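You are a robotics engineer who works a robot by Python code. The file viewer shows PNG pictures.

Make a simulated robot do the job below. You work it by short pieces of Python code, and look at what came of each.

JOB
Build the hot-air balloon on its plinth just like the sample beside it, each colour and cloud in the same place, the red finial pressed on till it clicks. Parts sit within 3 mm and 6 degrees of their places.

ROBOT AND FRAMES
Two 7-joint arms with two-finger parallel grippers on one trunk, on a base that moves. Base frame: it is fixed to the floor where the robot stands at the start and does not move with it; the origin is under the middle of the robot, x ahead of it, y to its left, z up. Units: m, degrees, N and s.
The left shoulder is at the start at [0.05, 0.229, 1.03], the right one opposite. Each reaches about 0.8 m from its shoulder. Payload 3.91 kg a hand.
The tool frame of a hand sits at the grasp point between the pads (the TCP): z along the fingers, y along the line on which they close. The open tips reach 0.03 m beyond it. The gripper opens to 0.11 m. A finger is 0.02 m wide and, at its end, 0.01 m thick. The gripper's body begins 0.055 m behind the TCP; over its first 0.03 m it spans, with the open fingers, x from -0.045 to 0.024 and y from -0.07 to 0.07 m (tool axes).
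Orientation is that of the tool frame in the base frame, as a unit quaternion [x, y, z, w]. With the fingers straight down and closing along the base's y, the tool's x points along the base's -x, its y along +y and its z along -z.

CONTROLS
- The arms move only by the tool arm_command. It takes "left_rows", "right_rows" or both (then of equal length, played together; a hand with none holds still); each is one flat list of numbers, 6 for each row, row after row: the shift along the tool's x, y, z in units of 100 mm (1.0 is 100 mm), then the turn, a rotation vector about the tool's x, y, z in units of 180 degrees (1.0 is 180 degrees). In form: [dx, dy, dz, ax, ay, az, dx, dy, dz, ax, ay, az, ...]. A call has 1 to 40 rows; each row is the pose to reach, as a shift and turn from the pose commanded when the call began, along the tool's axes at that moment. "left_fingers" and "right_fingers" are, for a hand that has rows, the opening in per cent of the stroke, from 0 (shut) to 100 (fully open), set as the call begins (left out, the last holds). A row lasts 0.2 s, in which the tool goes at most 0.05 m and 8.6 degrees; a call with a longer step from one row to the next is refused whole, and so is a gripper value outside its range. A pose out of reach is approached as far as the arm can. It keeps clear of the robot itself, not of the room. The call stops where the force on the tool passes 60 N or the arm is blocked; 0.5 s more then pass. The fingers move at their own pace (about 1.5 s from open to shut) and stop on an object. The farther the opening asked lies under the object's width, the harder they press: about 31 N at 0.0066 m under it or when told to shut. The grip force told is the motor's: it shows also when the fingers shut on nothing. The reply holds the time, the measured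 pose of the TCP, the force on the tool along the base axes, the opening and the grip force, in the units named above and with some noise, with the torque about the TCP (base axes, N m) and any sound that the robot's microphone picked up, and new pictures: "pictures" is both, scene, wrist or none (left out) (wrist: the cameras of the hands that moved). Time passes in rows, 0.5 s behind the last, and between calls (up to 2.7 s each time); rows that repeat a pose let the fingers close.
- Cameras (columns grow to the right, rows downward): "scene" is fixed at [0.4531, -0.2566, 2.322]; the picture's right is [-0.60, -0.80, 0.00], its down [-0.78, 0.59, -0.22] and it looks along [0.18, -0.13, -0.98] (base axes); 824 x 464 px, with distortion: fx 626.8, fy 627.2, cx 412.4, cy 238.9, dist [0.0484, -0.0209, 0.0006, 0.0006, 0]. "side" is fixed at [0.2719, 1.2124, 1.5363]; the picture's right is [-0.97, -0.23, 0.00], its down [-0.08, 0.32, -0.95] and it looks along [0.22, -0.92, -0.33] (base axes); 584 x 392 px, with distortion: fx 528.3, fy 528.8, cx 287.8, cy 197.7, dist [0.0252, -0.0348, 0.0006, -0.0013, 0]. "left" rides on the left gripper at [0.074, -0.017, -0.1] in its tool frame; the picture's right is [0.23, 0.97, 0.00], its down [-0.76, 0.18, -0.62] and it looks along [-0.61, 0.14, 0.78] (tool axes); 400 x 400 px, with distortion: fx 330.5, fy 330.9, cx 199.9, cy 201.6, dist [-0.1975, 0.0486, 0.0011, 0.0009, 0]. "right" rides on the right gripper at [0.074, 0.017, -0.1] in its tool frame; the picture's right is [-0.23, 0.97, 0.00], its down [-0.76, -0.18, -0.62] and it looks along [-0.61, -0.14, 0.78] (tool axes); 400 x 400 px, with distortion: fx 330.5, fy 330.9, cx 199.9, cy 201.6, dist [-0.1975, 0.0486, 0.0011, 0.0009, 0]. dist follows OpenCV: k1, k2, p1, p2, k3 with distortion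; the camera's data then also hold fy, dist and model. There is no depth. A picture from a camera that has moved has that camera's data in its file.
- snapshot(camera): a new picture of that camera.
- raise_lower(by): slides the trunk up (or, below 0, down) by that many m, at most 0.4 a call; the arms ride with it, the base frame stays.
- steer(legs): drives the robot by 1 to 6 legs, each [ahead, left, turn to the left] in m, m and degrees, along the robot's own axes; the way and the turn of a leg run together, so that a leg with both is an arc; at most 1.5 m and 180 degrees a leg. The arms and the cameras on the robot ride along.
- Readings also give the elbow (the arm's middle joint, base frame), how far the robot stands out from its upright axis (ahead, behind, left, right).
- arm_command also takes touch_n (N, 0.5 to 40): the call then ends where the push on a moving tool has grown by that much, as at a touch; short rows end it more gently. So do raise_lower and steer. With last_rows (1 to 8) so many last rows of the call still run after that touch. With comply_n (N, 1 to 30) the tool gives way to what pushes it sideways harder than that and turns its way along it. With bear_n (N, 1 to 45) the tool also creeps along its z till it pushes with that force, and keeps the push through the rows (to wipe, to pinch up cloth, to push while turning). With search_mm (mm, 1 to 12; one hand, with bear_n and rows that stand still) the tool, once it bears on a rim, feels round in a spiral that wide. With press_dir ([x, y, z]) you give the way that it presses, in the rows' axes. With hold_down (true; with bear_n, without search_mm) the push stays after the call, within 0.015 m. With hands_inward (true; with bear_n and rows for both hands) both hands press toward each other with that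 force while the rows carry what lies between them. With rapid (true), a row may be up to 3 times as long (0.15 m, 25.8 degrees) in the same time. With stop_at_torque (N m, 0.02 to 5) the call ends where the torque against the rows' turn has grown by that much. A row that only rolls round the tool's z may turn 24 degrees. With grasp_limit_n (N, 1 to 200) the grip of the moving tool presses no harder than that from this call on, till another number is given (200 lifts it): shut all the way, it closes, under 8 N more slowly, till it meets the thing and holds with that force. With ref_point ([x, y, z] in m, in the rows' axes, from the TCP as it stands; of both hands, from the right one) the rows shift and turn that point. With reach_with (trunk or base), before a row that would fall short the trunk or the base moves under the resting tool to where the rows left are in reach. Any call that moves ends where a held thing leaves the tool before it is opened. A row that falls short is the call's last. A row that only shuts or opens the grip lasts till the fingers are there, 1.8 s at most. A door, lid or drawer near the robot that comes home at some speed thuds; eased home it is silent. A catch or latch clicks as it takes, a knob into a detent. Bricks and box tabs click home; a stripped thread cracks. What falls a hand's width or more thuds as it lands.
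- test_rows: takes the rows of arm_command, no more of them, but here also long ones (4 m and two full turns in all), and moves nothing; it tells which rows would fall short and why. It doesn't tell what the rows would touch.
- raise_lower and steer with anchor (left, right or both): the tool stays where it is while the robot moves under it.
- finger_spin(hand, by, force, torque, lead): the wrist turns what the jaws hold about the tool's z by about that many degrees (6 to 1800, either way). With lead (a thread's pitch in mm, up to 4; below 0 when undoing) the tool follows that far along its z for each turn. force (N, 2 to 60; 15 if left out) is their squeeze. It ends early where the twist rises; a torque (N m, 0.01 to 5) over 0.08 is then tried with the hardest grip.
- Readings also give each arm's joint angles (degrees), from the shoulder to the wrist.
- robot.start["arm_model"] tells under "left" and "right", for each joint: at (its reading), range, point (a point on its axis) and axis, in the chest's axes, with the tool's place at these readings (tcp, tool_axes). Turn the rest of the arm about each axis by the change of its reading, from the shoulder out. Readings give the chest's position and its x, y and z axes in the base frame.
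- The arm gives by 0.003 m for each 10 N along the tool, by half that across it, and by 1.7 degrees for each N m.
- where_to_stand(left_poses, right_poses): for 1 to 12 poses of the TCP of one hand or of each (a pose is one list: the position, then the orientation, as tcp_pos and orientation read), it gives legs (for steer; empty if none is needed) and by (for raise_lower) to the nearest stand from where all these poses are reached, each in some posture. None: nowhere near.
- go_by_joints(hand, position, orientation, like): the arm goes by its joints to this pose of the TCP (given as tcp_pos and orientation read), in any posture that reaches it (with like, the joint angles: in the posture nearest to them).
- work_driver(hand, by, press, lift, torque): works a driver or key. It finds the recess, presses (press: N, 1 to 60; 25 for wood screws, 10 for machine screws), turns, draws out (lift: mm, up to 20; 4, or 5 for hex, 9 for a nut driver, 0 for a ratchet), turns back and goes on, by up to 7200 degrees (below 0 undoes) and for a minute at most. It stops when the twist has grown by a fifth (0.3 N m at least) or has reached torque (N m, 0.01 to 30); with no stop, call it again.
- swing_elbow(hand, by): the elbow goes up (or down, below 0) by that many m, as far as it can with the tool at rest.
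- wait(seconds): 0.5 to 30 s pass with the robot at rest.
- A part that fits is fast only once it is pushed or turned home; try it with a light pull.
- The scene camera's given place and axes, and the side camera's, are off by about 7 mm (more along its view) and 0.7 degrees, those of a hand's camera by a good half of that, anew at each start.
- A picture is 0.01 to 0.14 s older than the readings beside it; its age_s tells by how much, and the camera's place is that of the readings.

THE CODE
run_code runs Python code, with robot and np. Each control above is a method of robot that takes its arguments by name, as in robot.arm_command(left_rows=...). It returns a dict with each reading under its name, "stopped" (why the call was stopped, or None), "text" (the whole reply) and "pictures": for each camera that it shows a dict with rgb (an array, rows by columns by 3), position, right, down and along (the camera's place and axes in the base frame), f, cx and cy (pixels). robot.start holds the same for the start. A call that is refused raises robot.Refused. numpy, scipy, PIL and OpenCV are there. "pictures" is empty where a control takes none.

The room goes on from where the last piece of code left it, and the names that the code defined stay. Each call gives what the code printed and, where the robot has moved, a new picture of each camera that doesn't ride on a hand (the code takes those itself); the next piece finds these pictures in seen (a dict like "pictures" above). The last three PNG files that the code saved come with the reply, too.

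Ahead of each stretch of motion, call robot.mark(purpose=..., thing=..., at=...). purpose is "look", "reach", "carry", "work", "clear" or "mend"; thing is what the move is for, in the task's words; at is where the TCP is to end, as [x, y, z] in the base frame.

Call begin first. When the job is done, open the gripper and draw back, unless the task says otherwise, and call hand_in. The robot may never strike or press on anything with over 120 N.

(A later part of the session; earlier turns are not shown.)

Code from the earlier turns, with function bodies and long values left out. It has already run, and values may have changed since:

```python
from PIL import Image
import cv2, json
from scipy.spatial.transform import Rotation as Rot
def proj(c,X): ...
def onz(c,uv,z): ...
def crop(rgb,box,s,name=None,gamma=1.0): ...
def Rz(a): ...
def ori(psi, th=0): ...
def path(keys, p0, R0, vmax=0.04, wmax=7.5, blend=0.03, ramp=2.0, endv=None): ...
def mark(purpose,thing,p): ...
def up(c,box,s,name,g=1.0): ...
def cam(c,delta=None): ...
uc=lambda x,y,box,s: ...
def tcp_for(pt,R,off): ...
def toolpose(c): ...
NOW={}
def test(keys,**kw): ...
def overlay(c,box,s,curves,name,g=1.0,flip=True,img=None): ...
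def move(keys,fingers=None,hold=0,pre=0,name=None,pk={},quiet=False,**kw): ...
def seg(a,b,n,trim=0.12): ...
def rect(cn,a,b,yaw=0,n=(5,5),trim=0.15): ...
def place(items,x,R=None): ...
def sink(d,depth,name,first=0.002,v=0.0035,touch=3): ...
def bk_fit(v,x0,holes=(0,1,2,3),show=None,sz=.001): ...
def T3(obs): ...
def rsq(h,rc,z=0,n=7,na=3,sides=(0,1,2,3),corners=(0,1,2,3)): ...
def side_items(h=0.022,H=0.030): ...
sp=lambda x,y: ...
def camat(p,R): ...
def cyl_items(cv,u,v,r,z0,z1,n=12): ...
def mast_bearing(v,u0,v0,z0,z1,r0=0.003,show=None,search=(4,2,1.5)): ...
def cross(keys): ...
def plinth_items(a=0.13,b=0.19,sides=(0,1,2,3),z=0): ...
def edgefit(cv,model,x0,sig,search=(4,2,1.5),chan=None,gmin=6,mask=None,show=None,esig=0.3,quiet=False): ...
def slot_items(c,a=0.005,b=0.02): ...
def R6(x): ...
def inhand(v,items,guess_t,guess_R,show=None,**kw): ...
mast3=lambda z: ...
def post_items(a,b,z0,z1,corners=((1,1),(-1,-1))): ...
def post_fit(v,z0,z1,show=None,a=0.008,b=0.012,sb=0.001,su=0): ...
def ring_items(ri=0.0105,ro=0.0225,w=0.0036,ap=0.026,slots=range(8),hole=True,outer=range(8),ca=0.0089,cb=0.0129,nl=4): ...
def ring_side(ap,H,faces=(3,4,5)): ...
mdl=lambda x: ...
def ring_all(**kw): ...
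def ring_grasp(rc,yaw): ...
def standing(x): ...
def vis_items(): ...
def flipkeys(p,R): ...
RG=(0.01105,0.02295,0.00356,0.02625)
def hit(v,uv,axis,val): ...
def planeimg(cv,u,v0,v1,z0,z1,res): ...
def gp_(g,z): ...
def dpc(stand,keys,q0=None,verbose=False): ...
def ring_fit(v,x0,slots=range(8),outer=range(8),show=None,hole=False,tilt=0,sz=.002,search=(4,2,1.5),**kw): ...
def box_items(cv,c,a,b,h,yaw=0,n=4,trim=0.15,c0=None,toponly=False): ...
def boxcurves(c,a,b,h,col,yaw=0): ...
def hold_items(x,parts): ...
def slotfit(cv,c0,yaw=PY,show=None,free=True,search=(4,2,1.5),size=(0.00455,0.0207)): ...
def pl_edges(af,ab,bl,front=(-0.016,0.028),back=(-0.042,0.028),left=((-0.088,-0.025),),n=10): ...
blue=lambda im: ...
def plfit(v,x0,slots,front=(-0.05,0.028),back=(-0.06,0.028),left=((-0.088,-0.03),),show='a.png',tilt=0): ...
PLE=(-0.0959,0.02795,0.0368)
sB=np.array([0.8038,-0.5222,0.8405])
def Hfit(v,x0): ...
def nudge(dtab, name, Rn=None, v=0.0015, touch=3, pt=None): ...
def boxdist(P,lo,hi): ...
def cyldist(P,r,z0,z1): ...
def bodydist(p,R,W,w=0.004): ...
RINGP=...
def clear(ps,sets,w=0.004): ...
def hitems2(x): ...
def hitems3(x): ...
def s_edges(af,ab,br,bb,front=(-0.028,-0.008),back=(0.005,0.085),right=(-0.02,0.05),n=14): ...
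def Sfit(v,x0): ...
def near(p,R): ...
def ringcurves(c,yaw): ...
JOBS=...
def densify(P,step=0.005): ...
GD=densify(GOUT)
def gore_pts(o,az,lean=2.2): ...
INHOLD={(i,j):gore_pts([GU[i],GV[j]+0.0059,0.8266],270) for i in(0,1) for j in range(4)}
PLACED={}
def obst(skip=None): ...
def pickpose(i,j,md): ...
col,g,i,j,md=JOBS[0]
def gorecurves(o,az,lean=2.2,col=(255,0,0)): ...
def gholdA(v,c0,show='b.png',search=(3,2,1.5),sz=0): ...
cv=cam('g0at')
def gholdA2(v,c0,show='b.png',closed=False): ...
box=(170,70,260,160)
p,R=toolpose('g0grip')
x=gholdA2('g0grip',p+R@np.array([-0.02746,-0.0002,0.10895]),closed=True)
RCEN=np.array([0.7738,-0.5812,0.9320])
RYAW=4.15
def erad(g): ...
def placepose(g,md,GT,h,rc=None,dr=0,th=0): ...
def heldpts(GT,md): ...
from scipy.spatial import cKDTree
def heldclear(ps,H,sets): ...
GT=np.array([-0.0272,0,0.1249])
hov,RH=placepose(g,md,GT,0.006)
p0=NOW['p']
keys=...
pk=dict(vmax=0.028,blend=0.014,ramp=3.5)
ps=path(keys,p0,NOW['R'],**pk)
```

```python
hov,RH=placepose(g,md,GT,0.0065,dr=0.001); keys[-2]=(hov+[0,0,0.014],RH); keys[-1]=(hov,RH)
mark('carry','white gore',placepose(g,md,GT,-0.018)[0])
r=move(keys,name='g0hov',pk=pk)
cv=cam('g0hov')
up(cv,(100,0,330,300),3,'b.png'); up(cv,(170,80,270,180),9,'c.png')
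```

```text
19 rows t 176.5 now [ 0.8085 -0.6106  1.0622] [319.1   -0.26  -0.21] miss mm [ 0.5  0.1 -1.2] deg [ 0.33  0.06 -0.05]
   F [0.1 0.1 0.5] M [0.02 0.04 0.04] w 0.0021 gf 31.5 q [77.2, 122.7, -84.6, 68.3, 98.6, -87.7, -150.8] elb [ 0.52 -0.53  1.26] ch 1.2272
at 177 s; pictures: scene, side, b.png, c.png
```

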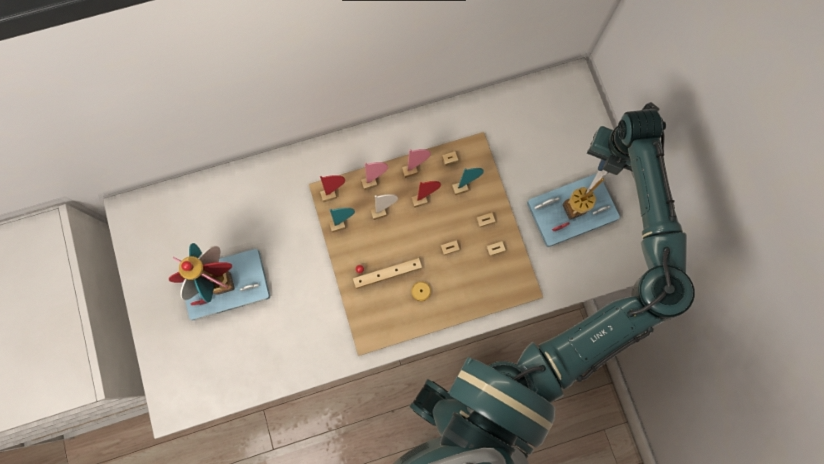

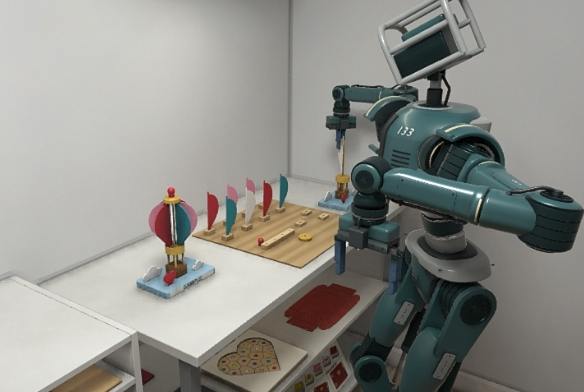

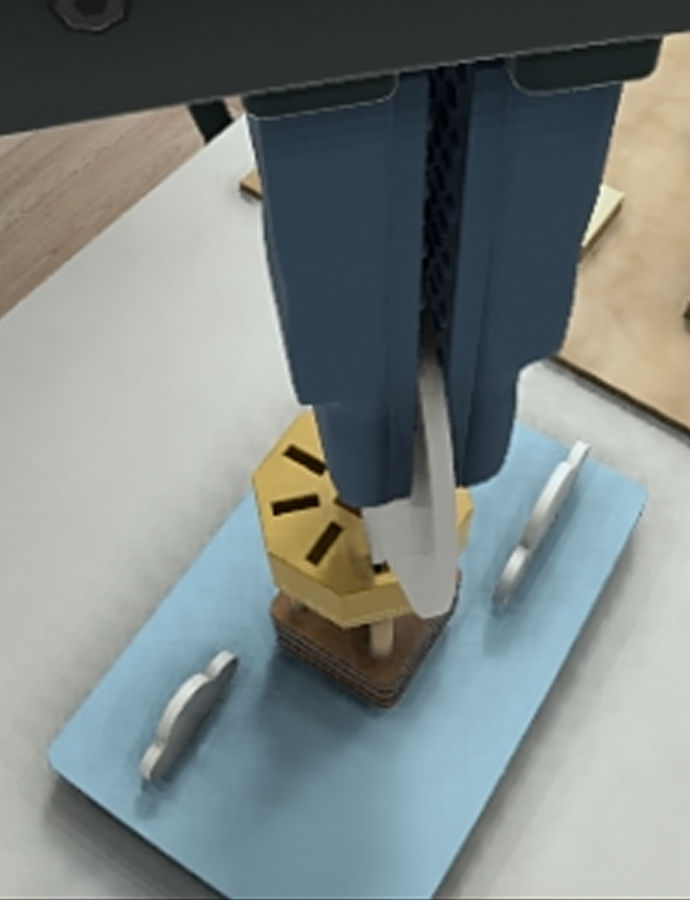

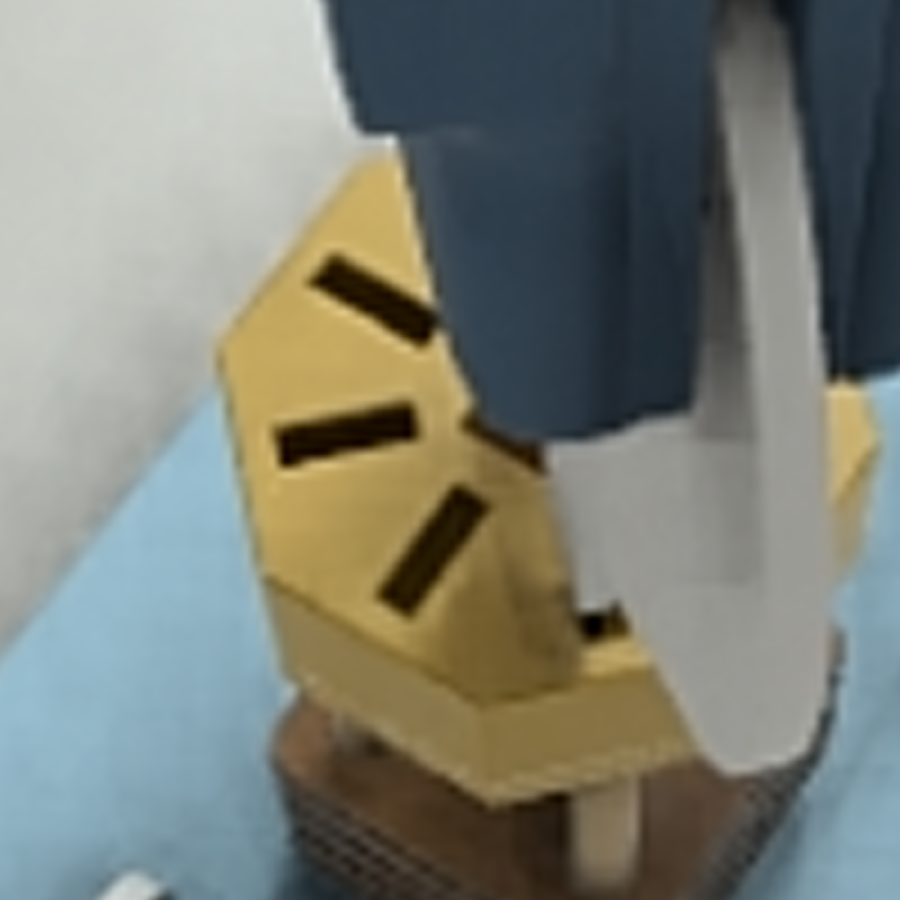

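```python
def ringfit2(v,g,slots,outer,x0,show='a.png',sz=.0015,search=(3,2,1.5)):
    k0=int(round((g-4)/45))
    it=ring_items(*RG,slots=[(k0+s)%8 for s in slots],outer=[(k0+s)%8 for s in outer],hole=False)
    return edgefit(cam(v),lambda x:place(it,x),x0,[.003,.003,sz,1.0],search=search,gmin=4,show=(show,None))
def report(v,g,x,box=None,s=20,name='b.png'):
    p,R=toolpose(v); k0=int(round((g-4)/45)); Rk=Rz(x[3]+45*k0)
    e=Rk.T@(p+R@GT-x[:3])-[0.017,0,0]; ax=Rk.T@R
    sg=np.sign(ax[0,0])
    print('tab - slot (radial, tangential, height)',np.round(e*1000,2),'yaw err %.2f lean out %.2f side %.2f'%(np.degrees(np.arctan2(sg*ax[1,0],sg*ax[0,0])),np.degrees(-ax[0,2]),np.degrees(-ax[1,2])))
    cv=cam(v); S=np.array([[RG[0],-RG[2]/2,0],[RG[1],-RG[2]/2,0],[RG[1],RG[2]/2,0],[RG[0],RG[2]/2,0]])@Rk.T+x[:3]
    T=np.array([[-.0056,-.0015,0],[.0056,-.0015,0],[.0056,.0015,0],[-.0056,.0015,0]])+GT
    T2=np.array([[.0056*sg,.0015,0],[.0056*sg,.0015,-0.018]])+GT
    c=proj(cv,S).mean(0); box=(int(c[0])-20,int(c[1])-22,int(c[0])+20,int(c[1])+22)
    o=overlay(cv,box,s,[(S,(0,255,0),True),(T@R.T+p,(255,0,0),True),(T2@R.T+p,(255,0,0),False)],None)
    Image.fromarray(np.hstack([o,crop(cv['rgb'],box,s)[::-1,::-1]])).save(name)
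    globals()['BOX']=box
    return e,Rk
xr=ringfit2('g0hov',g,(-1,-2,-3),(-1,-2,-3),[*RCEN,RYAW]); e,Rk=report('g0hov',g,xr)
```

```text
fit 0.77576 -0.58062 0.93347 4.2796 | sd 0.0004 0.0005 0.001 0.4 n 42 / 42 mad 0.09
tab - slot (radial, tangential, height) [-0.37 -0.83  3.96] yaw err -0.18 lean out 0.26 side -0.21
at 177 s; pictures: a.png, b.png
```

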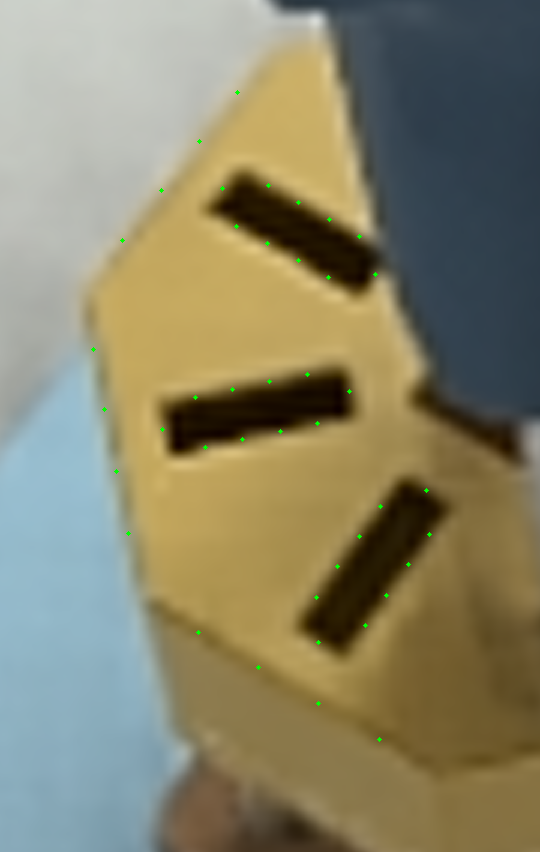

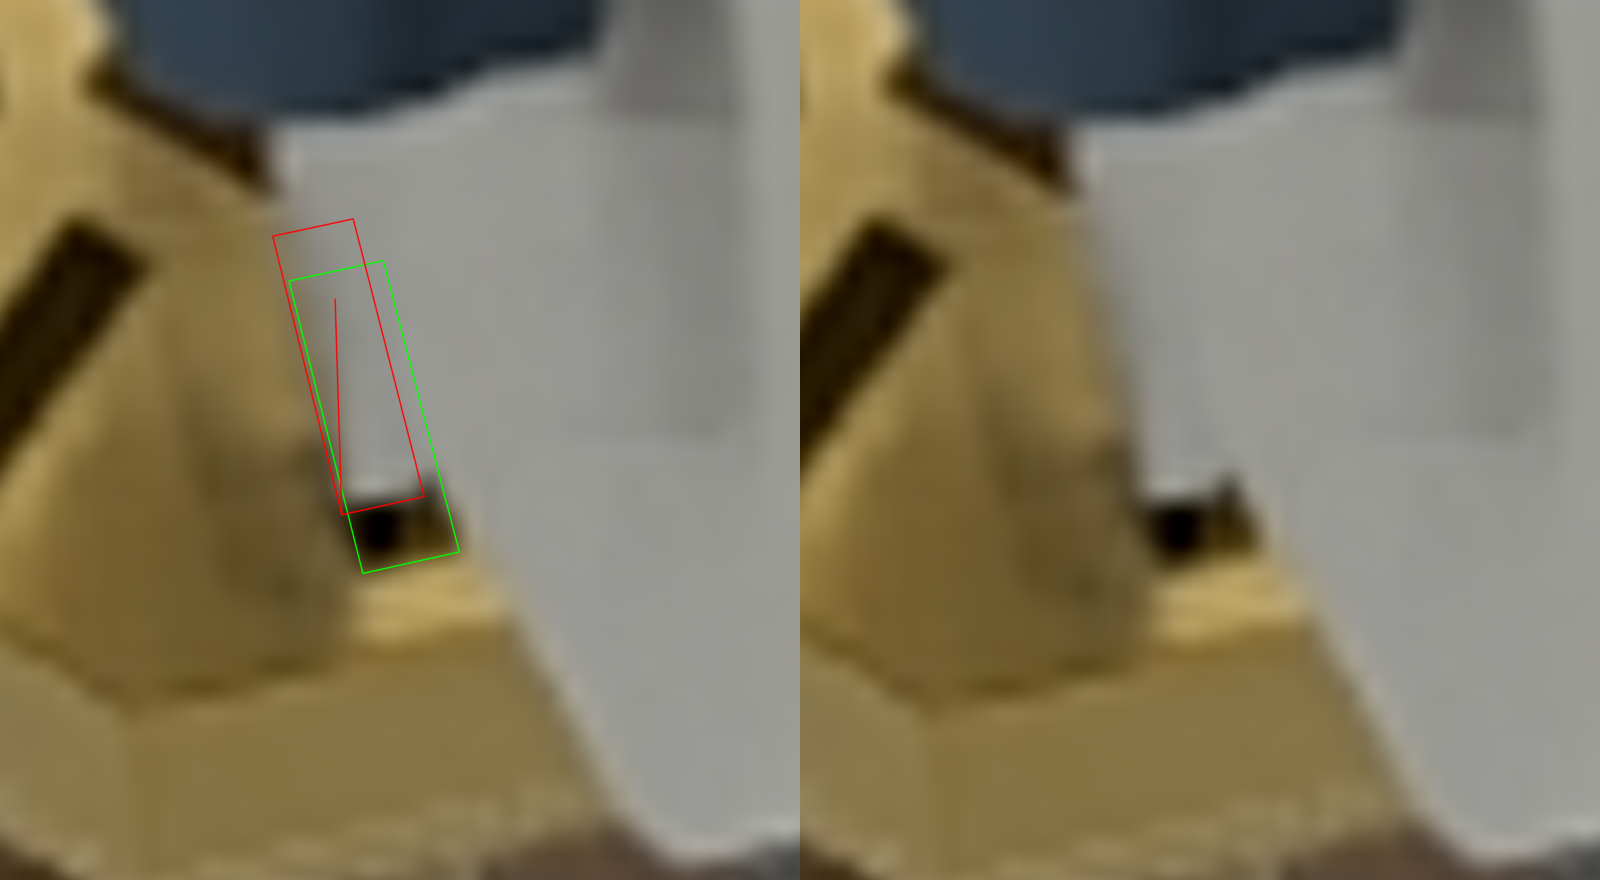

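```python
bx=(170,80,270,180)
HANDA=np.array([uc(a,b,bx,9) for a,b in [(150,-900),(320,0),(355,135),(400,135),(470,420),(548,440),(580,610),(630,595),(715,775),(815,765),(835,600),(830,380),(1000,350),(1300,-900)]])
def occl(cv,polys,grow=1.6):
    m=np.zeros((1600,1600),np.uint8)
    for P in polys: cv2.fillPoly(m,[np.round((np.clip(P,-500,900)+.5)*4).astype(np.int32)],1)
    dt=cv2.distanceTransform(1-m,cv2.DIST_L2,3)/4
    return lambda p,X: dt[np.clip(((p[:,1]+.5)*4).astype(int),0,1599),np.clip(((p[:,0]+.5)*4).astype(int),0,1599)]>grow
def ringitems_all():
    it=ring_items(*RG,slots=range(8),outer=[],hole=False); h=RG[3]*np.tan(np.radians(22.5))
    for k in range(8):
        a,t=seg([RG[3],-h,0],[RG[3],h,0],9,0.08); it.append((a@Rz(45*k).T,t@Rz(45*k).T,0))
    return it
RIT=ringitems_all()
def ringfit3(v,x0,hand=None,show='a.png',sz=.001,search=(3,2,1.5),extra=[]):
    cv=cam(v); polys=[HANDA if hand is None else hand]+extra
    for P in PLACED.values(): polys.append(cv2.convexHull(proj(cv,P).astype(np.float32))[:,0])
    return edgefit(cv,lambda x:place(RIT,x),x0,[.003,.003,sz,0.6],search=search,gmin=4,mask=occl(cv,polys,2.2),show=(show,None))
xr=ringfit3('g0hov',[*xr[:2],0.9325,RYAW],sz=.003); e,Rk=report('g0hov',g,xr)
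PLB=-0.1151-0.0365
def plinthfit(v,x0=None,hand=None,show='c.png'):
    cv=cam(v); af,ab,bl=PLE
    it=[(*seg([af,PLB+.012,0],[af,bl-.012,0],24,0),0),(*seg([ab,PLB+.012,0],[ab,bl-.012,0],24,0),0),(*seg([af+.012,bl,0],[ab-.012,bl,0],16,0),0),(*seg([af+.012,PLB,0],[ab-.012,PLB,0],16,0),0)]
    polys=[HANDA if hand is None else hand,cv2.convexHull(proj(cv,RINGP).astype(np.float32))[:,0]]
    for P in PLACED.values(): polys.append(cv2.convexHull(proj(cv,P).astype(np.float32))[:,0])
    return edgefit(cv,lambda x:place(it,x),[*(sB if x0 is None else x0[:3]),4.1],[.003,.003,.003,0.6],search=(3,2,1.5),gmin=4,mask=occl(cv,polys,2.5),show=(show,None))
xp=plinthfit('g0hov'); print(Rz(-xp[3])@(xr[:3]-xp[:3]))
```

```text
fit 0.77599 -0.58092 0.9342 4.3281 | sd 0.0003 0.0003 0.0007 0.3 n 66 / 152 mad 0.15
tab - slot (radial, tangential, height) [-0.74 -0.77  3.22] yaw err -0.23 lean out 0.26 side -0.21
fit 0.80561 -0.52151 0.8392 4.1267 | sd 0.0001 0.0001 0.0003 0.08 n 48 / 80 mad 0.06
[-0.0338 -0.0571  0.095 ]
at 177 s; pictures: a.png, b.png, c.png
```

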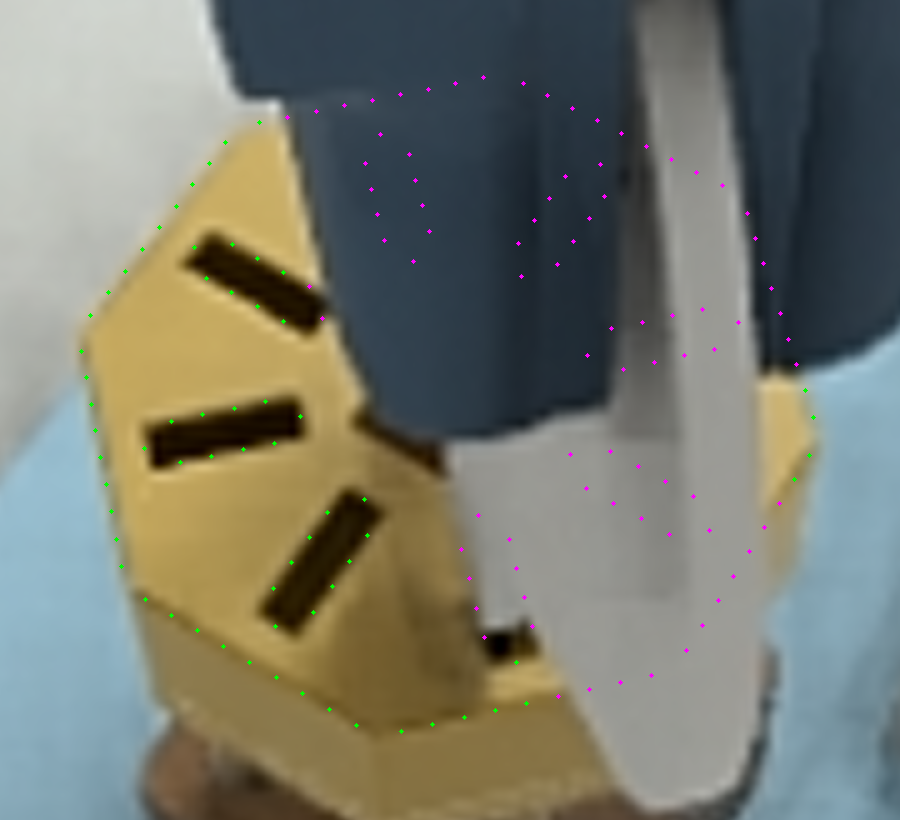

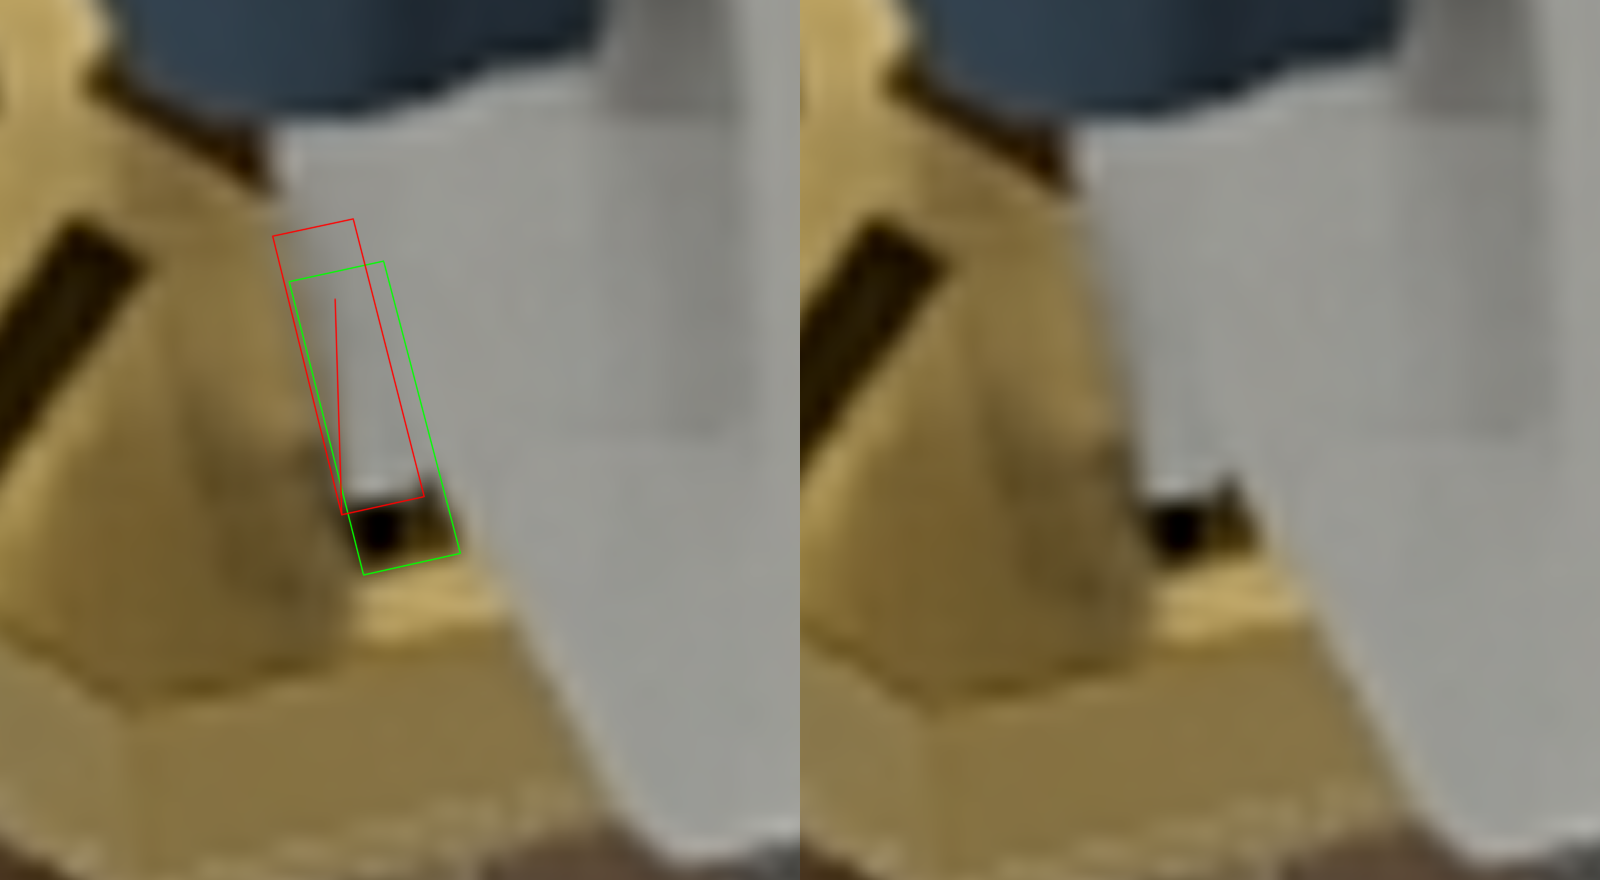

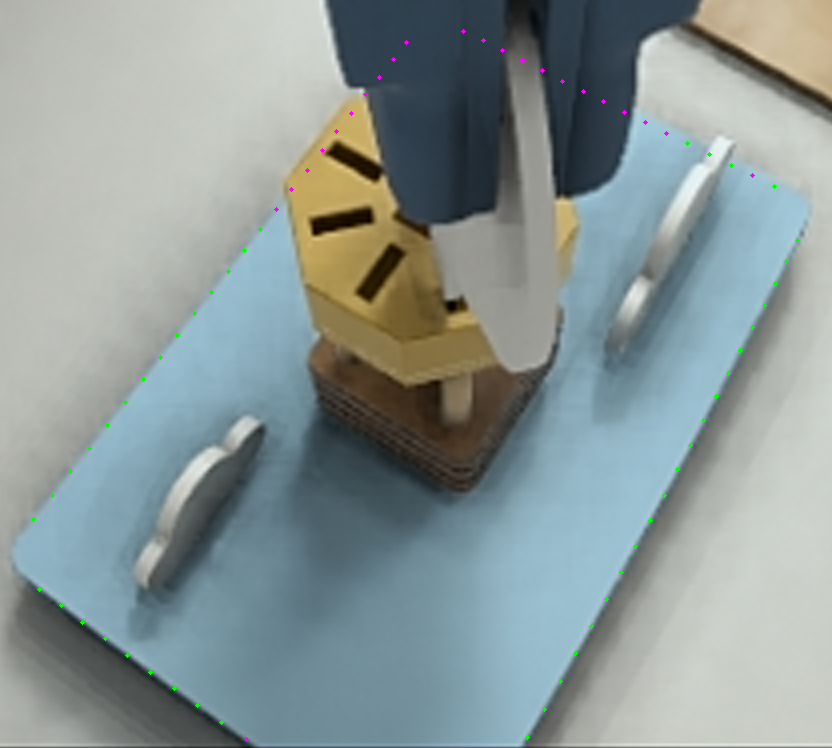

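```python
xr=ringfit3('g0hov',[*xr[:2],0.9322,RYAW],sz=0); e,Rk=report('g0hov',g,xr)
r=nudge(Rk@np.array([-e[0]+0.0002,-e[1],-(e[2]-0.0017)]),'g0mid',pt=GT,touch=2)
xr=ringfit3('g0mid',xr,sz=0); e,Rk=report('g0mid',g,xr)
```

```text
fit 0.7752 -0.58012 0.9322 4.5667 | sd 7e-05 0.0001 0 0.3 n 66 / 152 mad 0.2
tab - slot (radial, tangential, height) [ 0.38 -0.94  5.23] yaw err -0.46 lean out 0.26 side -0.21
4 rows t 177.6 now [ 0.8085 -0.6091  1.0581] [319.12  -0.2   -0.11] miss mm [-0.5  0.7 -0.6] deg [-0.11  0.02  0.02]
   F [-0.1  0.5  0.2] M [-0.03 -0.01  0.02] w 0.0021 gf 30.8 q [77.4, 122.4, -85.2, 68.3, 98.6, -87.2, -150.6] elb [ 0.52 -0.53  1.26] ch 1.2272
fit 0.77408 -0.58065 0.9322 4.2995 | sd 6e-05 6e-05 0 0.2 n 68 / 152 mad 0.11
tab - slot (radial, tangential, height) [-0.    1.16  1.1 ] yaw err -0.18 lean out 0.20 side -0.11
at 178 s; pictures: scene, side, a.png, b.png
```

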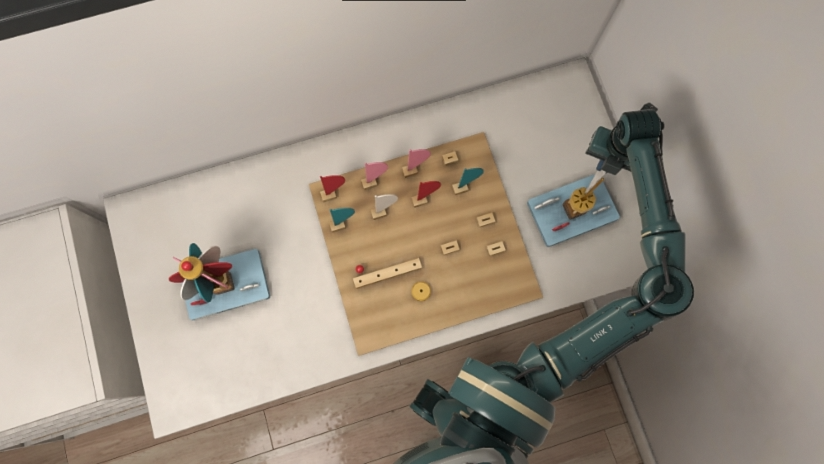

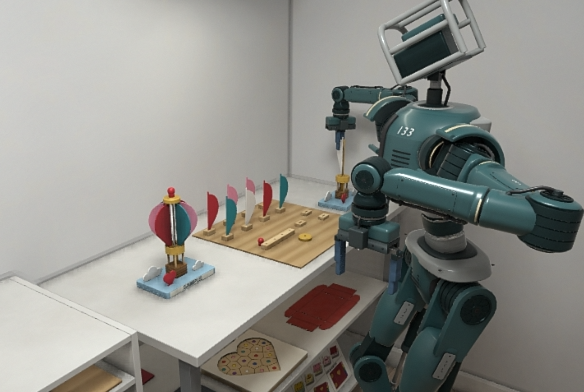

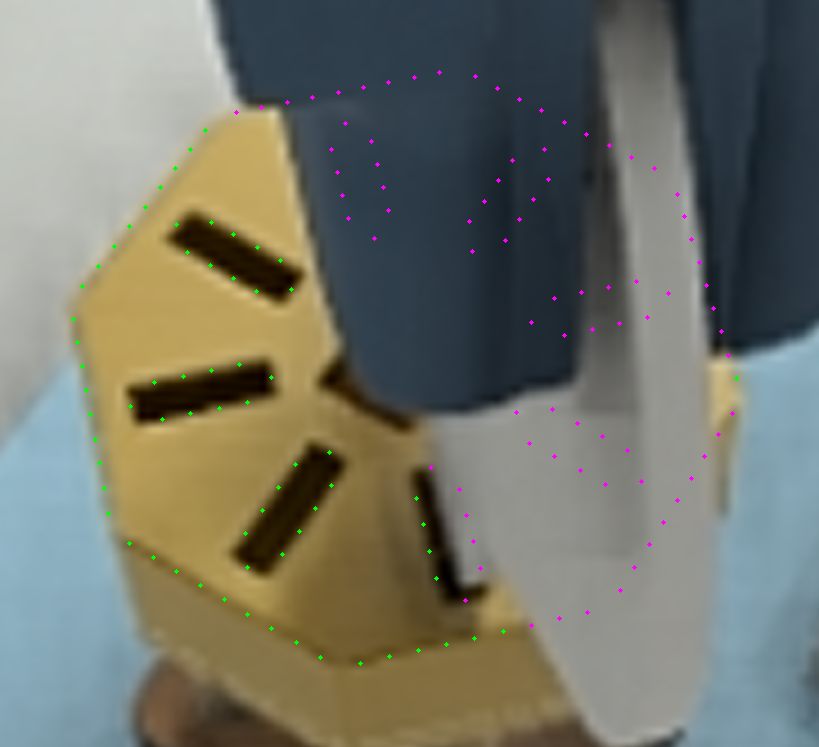

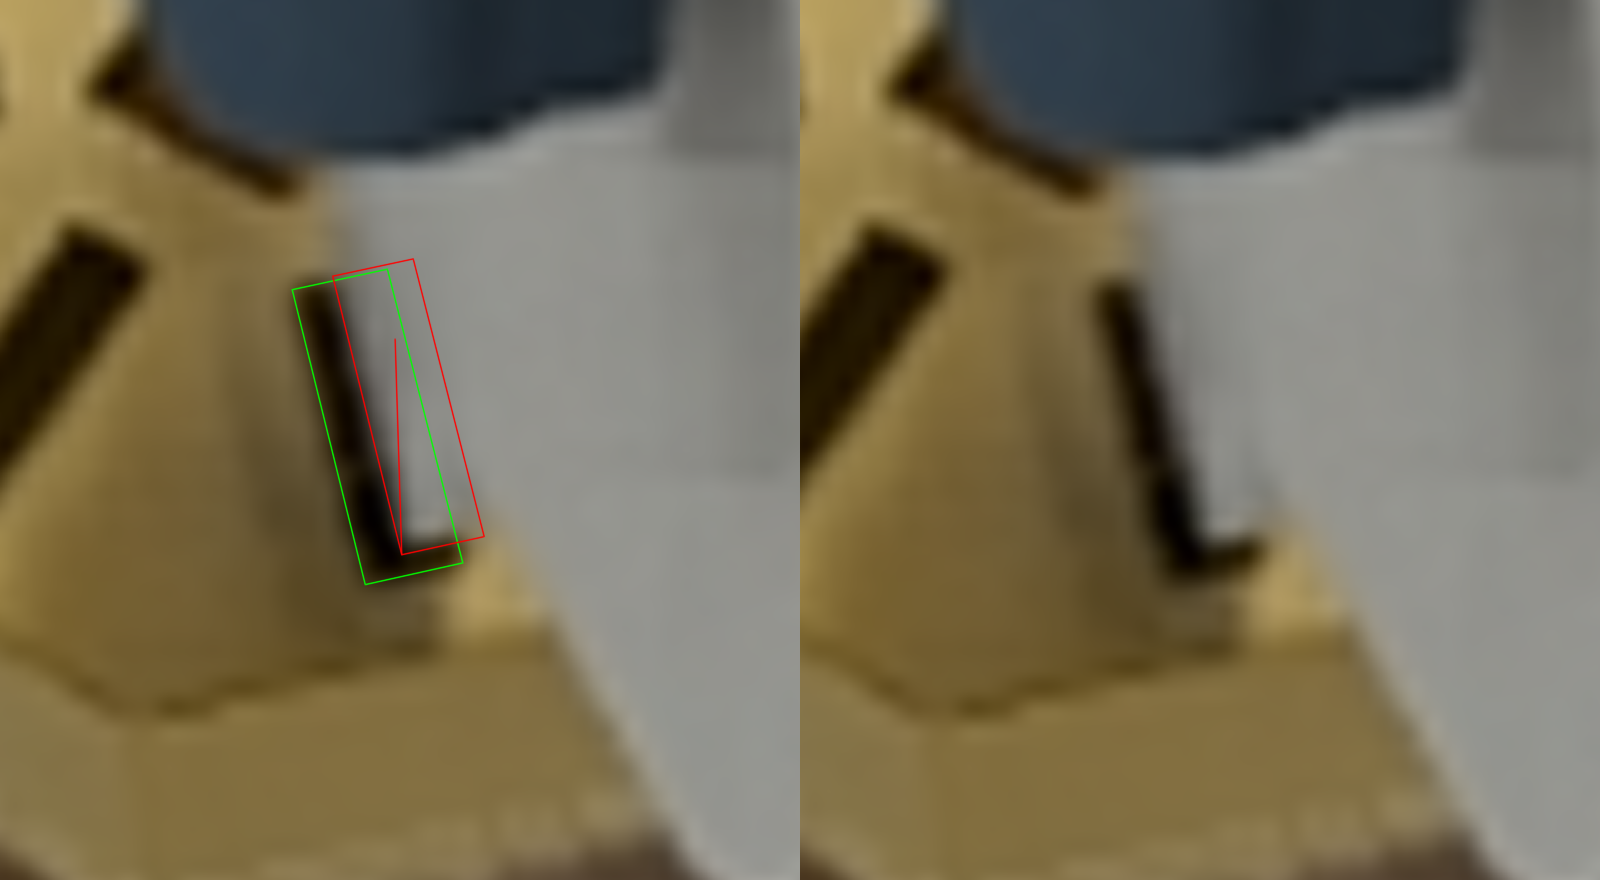

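```python
r=nudge(Rk@np.array([0.0001,-0.00115,-0.0002]),'g0mid2',pt=GT,touch=2,v=0.001)
xr=ringfit3('g0mid2',xr,sz=0); e,Rk=report('g0mid2',g,xr)
```

```text
3 rows t 178.5 now [ 0.8072 -0.611   1.058 ] [319.03  -0.23  -0.04] miss mm [-0.6 -0.9  0.1] deg [-0.04  0.06 -0.09]
   F [-0.4 -0.9  0.4] M [ 0.03  0.01 -0.02] w 0.0021 gf 30.5 q [77.5, 122.6, -85.3, 68.5, 98.6, -87.2, -150.6] elb [ 0.52 -0.53  1.26] ch 1.2272
fit 0.7739 -0.58183 0.9322 4.222 | sd 7e-05 8e-05 0 0.3 n 65 / 152 mad 0.15
tab - slot (radial, tangential, height) [-0.46 -0.12  1.02] yaw err -0.19 lean out 0.23 side -0.05
at 179 s; pictures: scene, side, a.png, b.png
```

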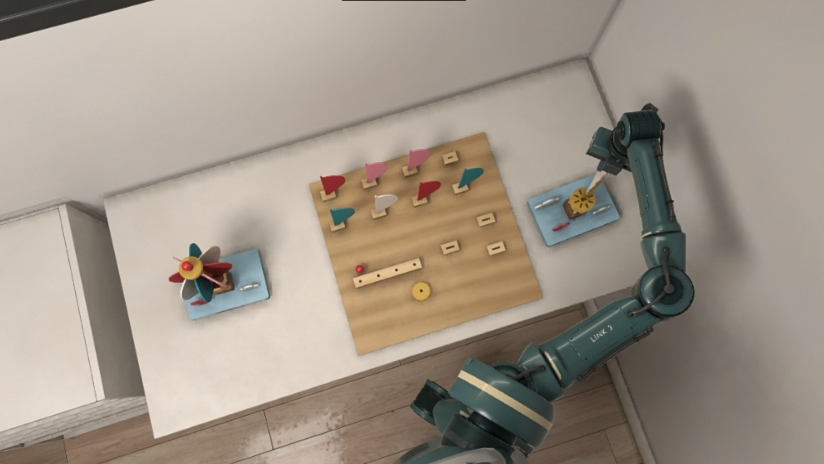

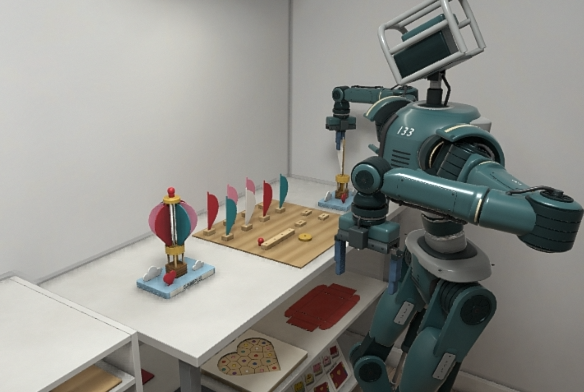

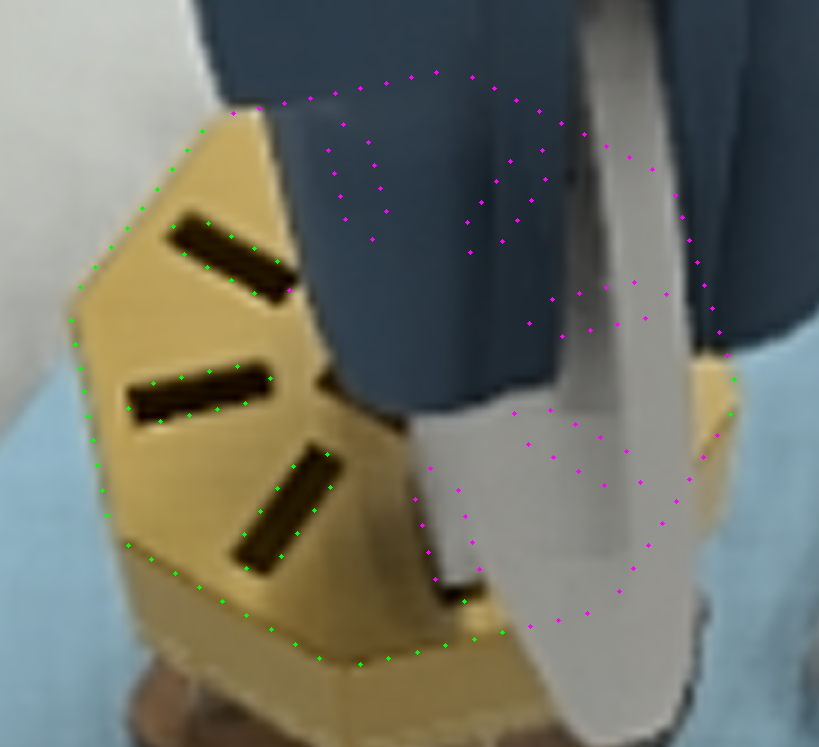

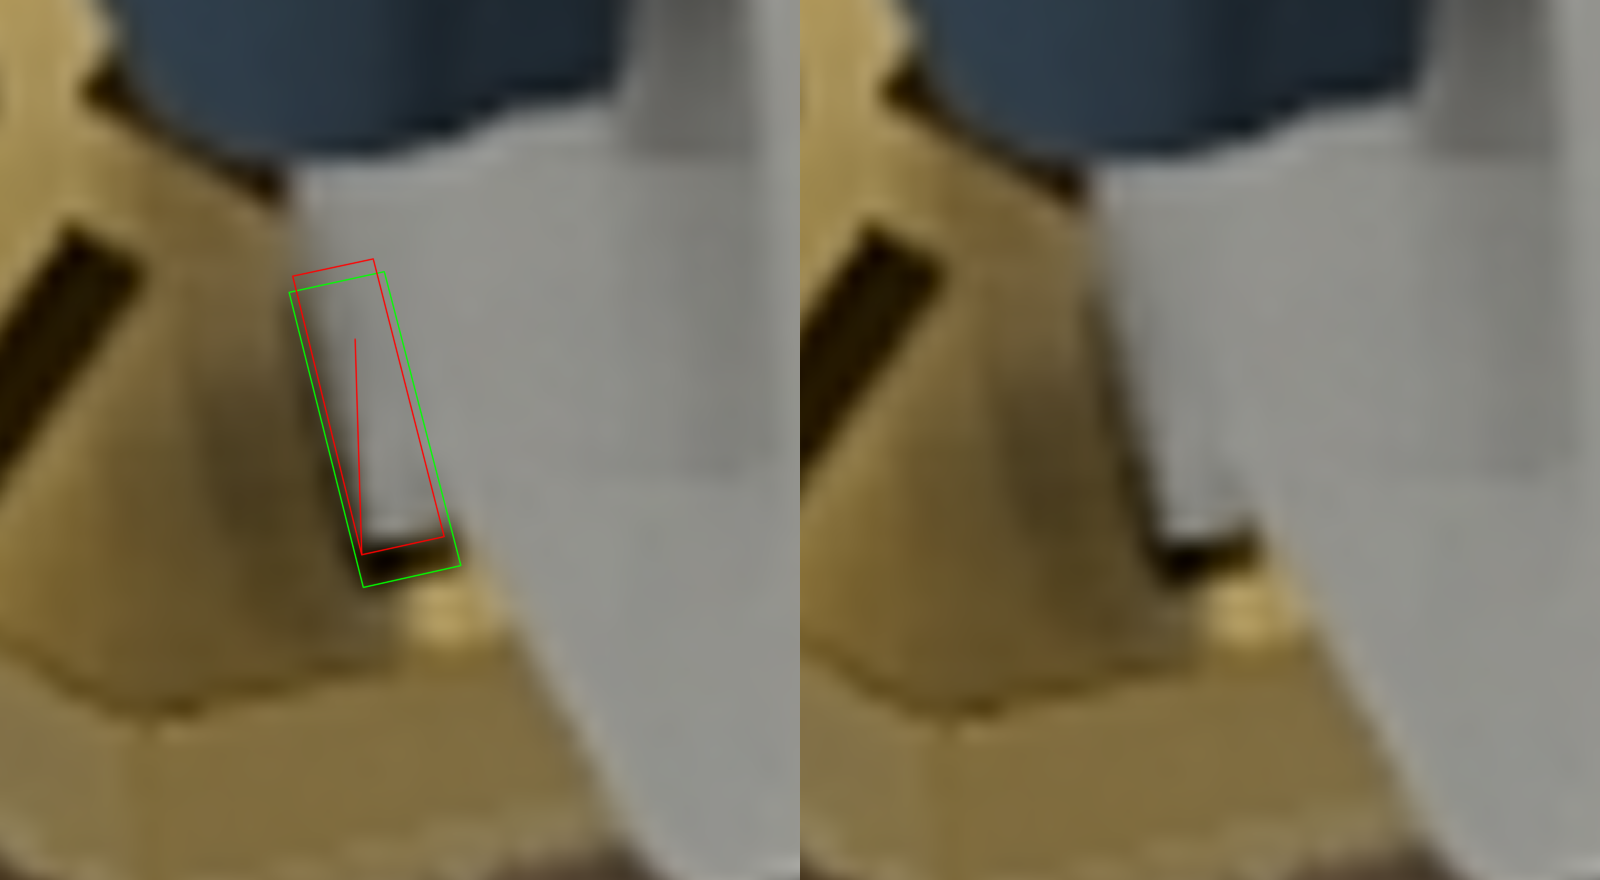

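```python
r=sink(Rk@[0.00055,-0.0001,0],0.0198,'g0down',first=0.0004,v=0.0025,touch=3)
xr=ringfit3('g0down',xr,sz=0); e,Rk=report('g0down',g,xr)
```

```text
10 rows t 180.8 now [ 0.8088 -0.613   1.0404] [319.13  -0.22  -0.15] miss mm [ 1.3 -1.6  2.2] deg [ 0.08 -0.08  0.09]
   F [0.3 0.6 0.9] M [0.03 0.02 0.02] w 0.0021 gf 31.1 q [78.9, 122.0, -89.0, 68.1, 98.8, -84.5, -150.9] elb [ 0.52 -0.53  1.26] ch 1.2272
fit 0.77479 -0.5833 0.9322 4.4065 | sd 8e-05 8e-05 0 0.3 n 54 / 152 mad 0.21
tab - slot (radial, tangential, height) [  0.48   0.08 -16.56] yaw err -0.28 lean out 0.22 side -0.15
at 181 s; pictures: scene, side, a.png, b.png
```

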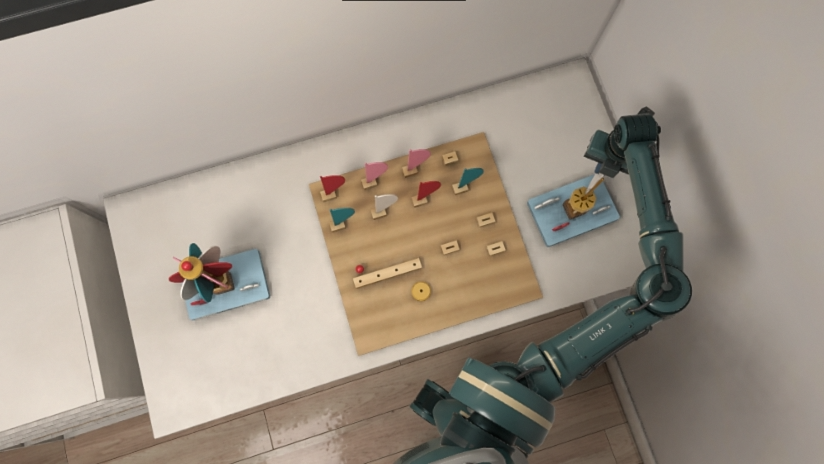

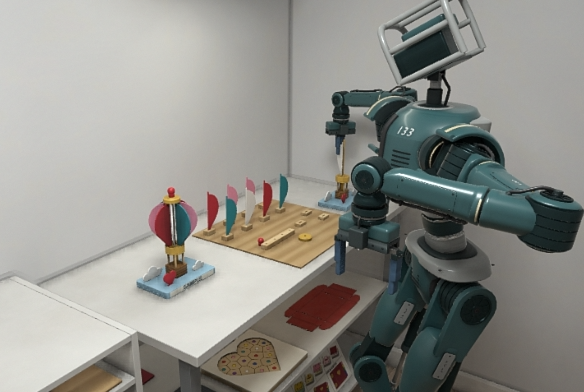

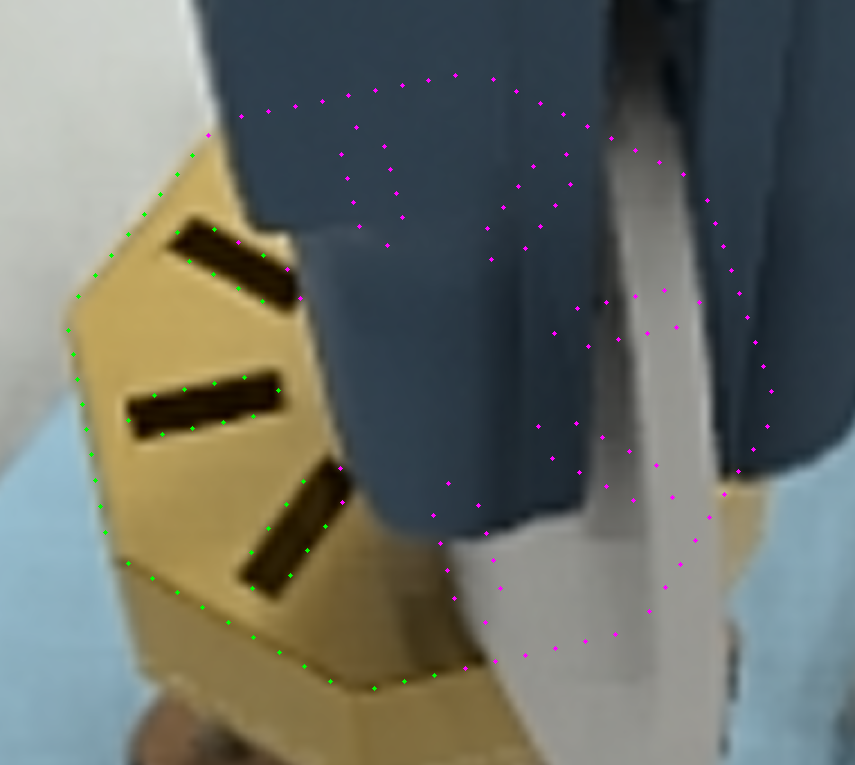

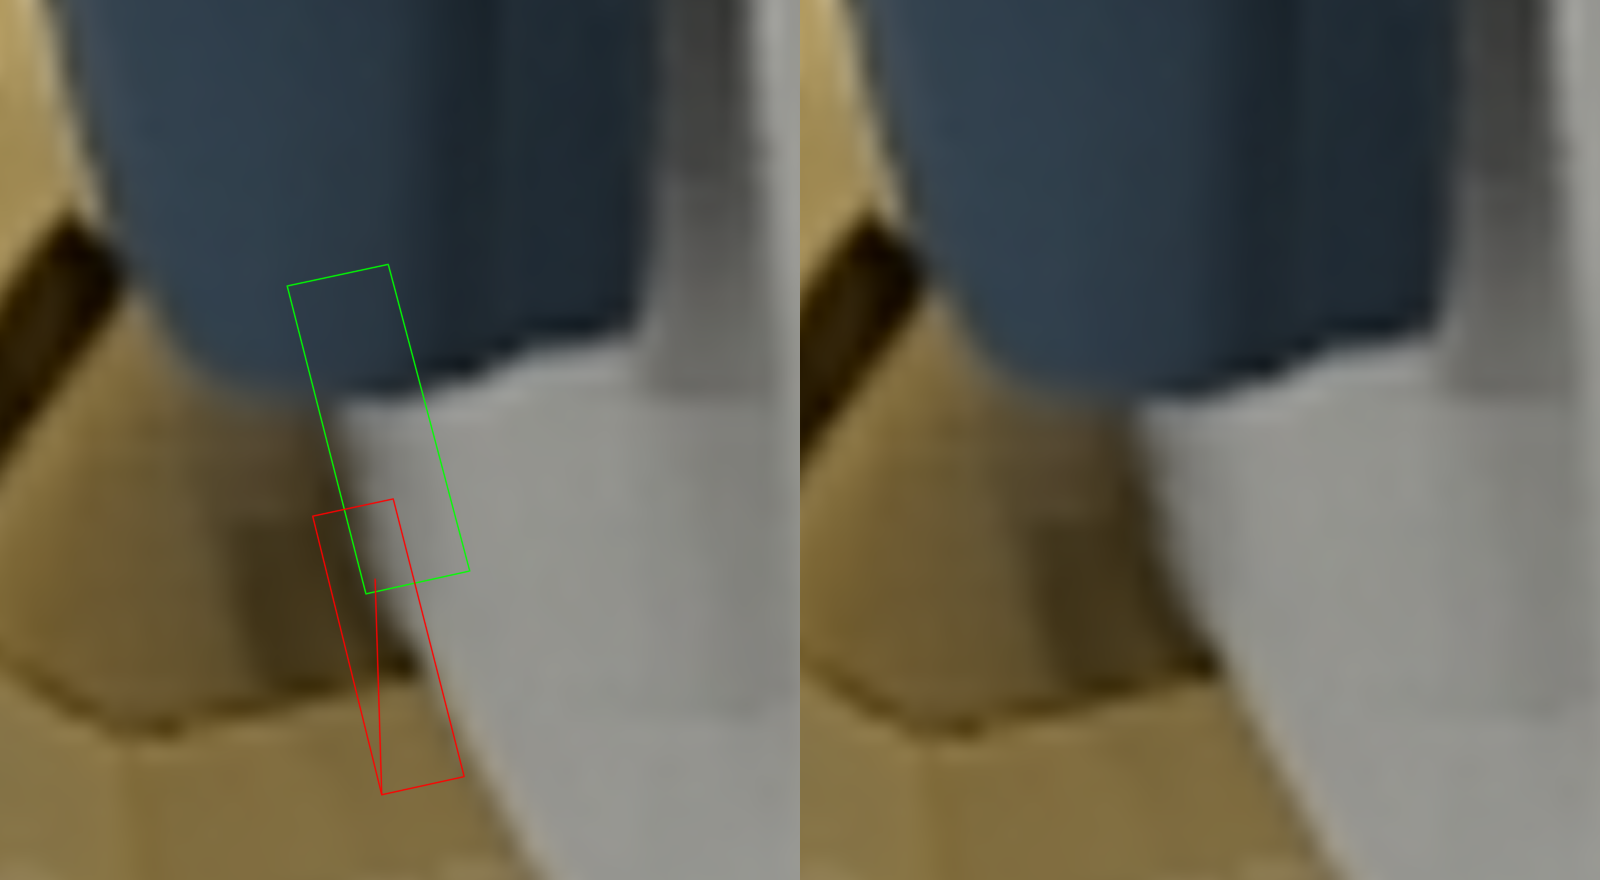

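```python
if '_path0' not in globals(): _path0=path
def path(keys,p0,R0,tail=None,**kw):
    ps=_path0(keys,p0,R0,**kw)
    if tail: p,R=ps[-1]; ps=ps+[(p-[0,0,d],R) for d in tail]
    return ps
def note_placed(g): PLACED[g]=gore_pts(RCEN+erad(g)*0.0111+[0,0,-0.018],g-4+RYAW)
def plan_to_pick(n,gprev,via=[]):
    col,g,i,j,md=JOBS[n]; pg,RGp=pickpose(i,j,md); pg=pg+[0,0.001,0]; pre=pg+[0,0,0.064]; p0,R0=NOW['p'],NOW['R']
    top=np.r_[(p0+erad(gprev)*0.006)[:2],1.128]
    keys=[(top,R0)]+via+[(pre+np.r_[0.25*(top-pre)[:2],0.075],RGp),(pre+[0,0,0.018],RGp),(pre,RGp)]
    return keys,pg
def slerpR(R0,R1,f): return R0@Rot.from_rotvec(Rot.from_matrix(R0.T@R1).as_rotvec()*f).as_matrix()
note_placed(g); n=1
keys,pg=plan_to_pick(n,g,via=[(np.r_[0.83,-0.55,1.135],ori(305,0))])
pk=dict(vmax=0.04,blend=0.02,ramp=3)
ps=path(keys,NOW['p'],NOW['R'],vmax=0.005,blend=0.02); clear(ps[10:],obst(),0.017); test(keys,**pk)
print(np.round([(q[0]-NOW['p'])*1000 for q in path(keys,NOW['p'],NOW['R'],**pk)],1)[:6])
```

```text
{'mast': (np.float64(35.2), 'fing', 13), 'ring': (np.float64(128.6), 'fing', 0), 'gores': (np.float64(17.8), 'fing', 88), 'placed': (np.float64(13.3), 'fing', 0), 'wall v': np.float64(-0.7041)}
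16 rows: every row is in reach
[[ 0.3 -0.3  6.3]
 [ 1.3 -1.1 25. ]
 [ 2.9 -2.5 56.3]
 [ 7.6  8.7 88.3]
 [16.  42.1 92.4]
 [25.1 77.3 91.1]]
at 181 s; pictures: scene, side
```

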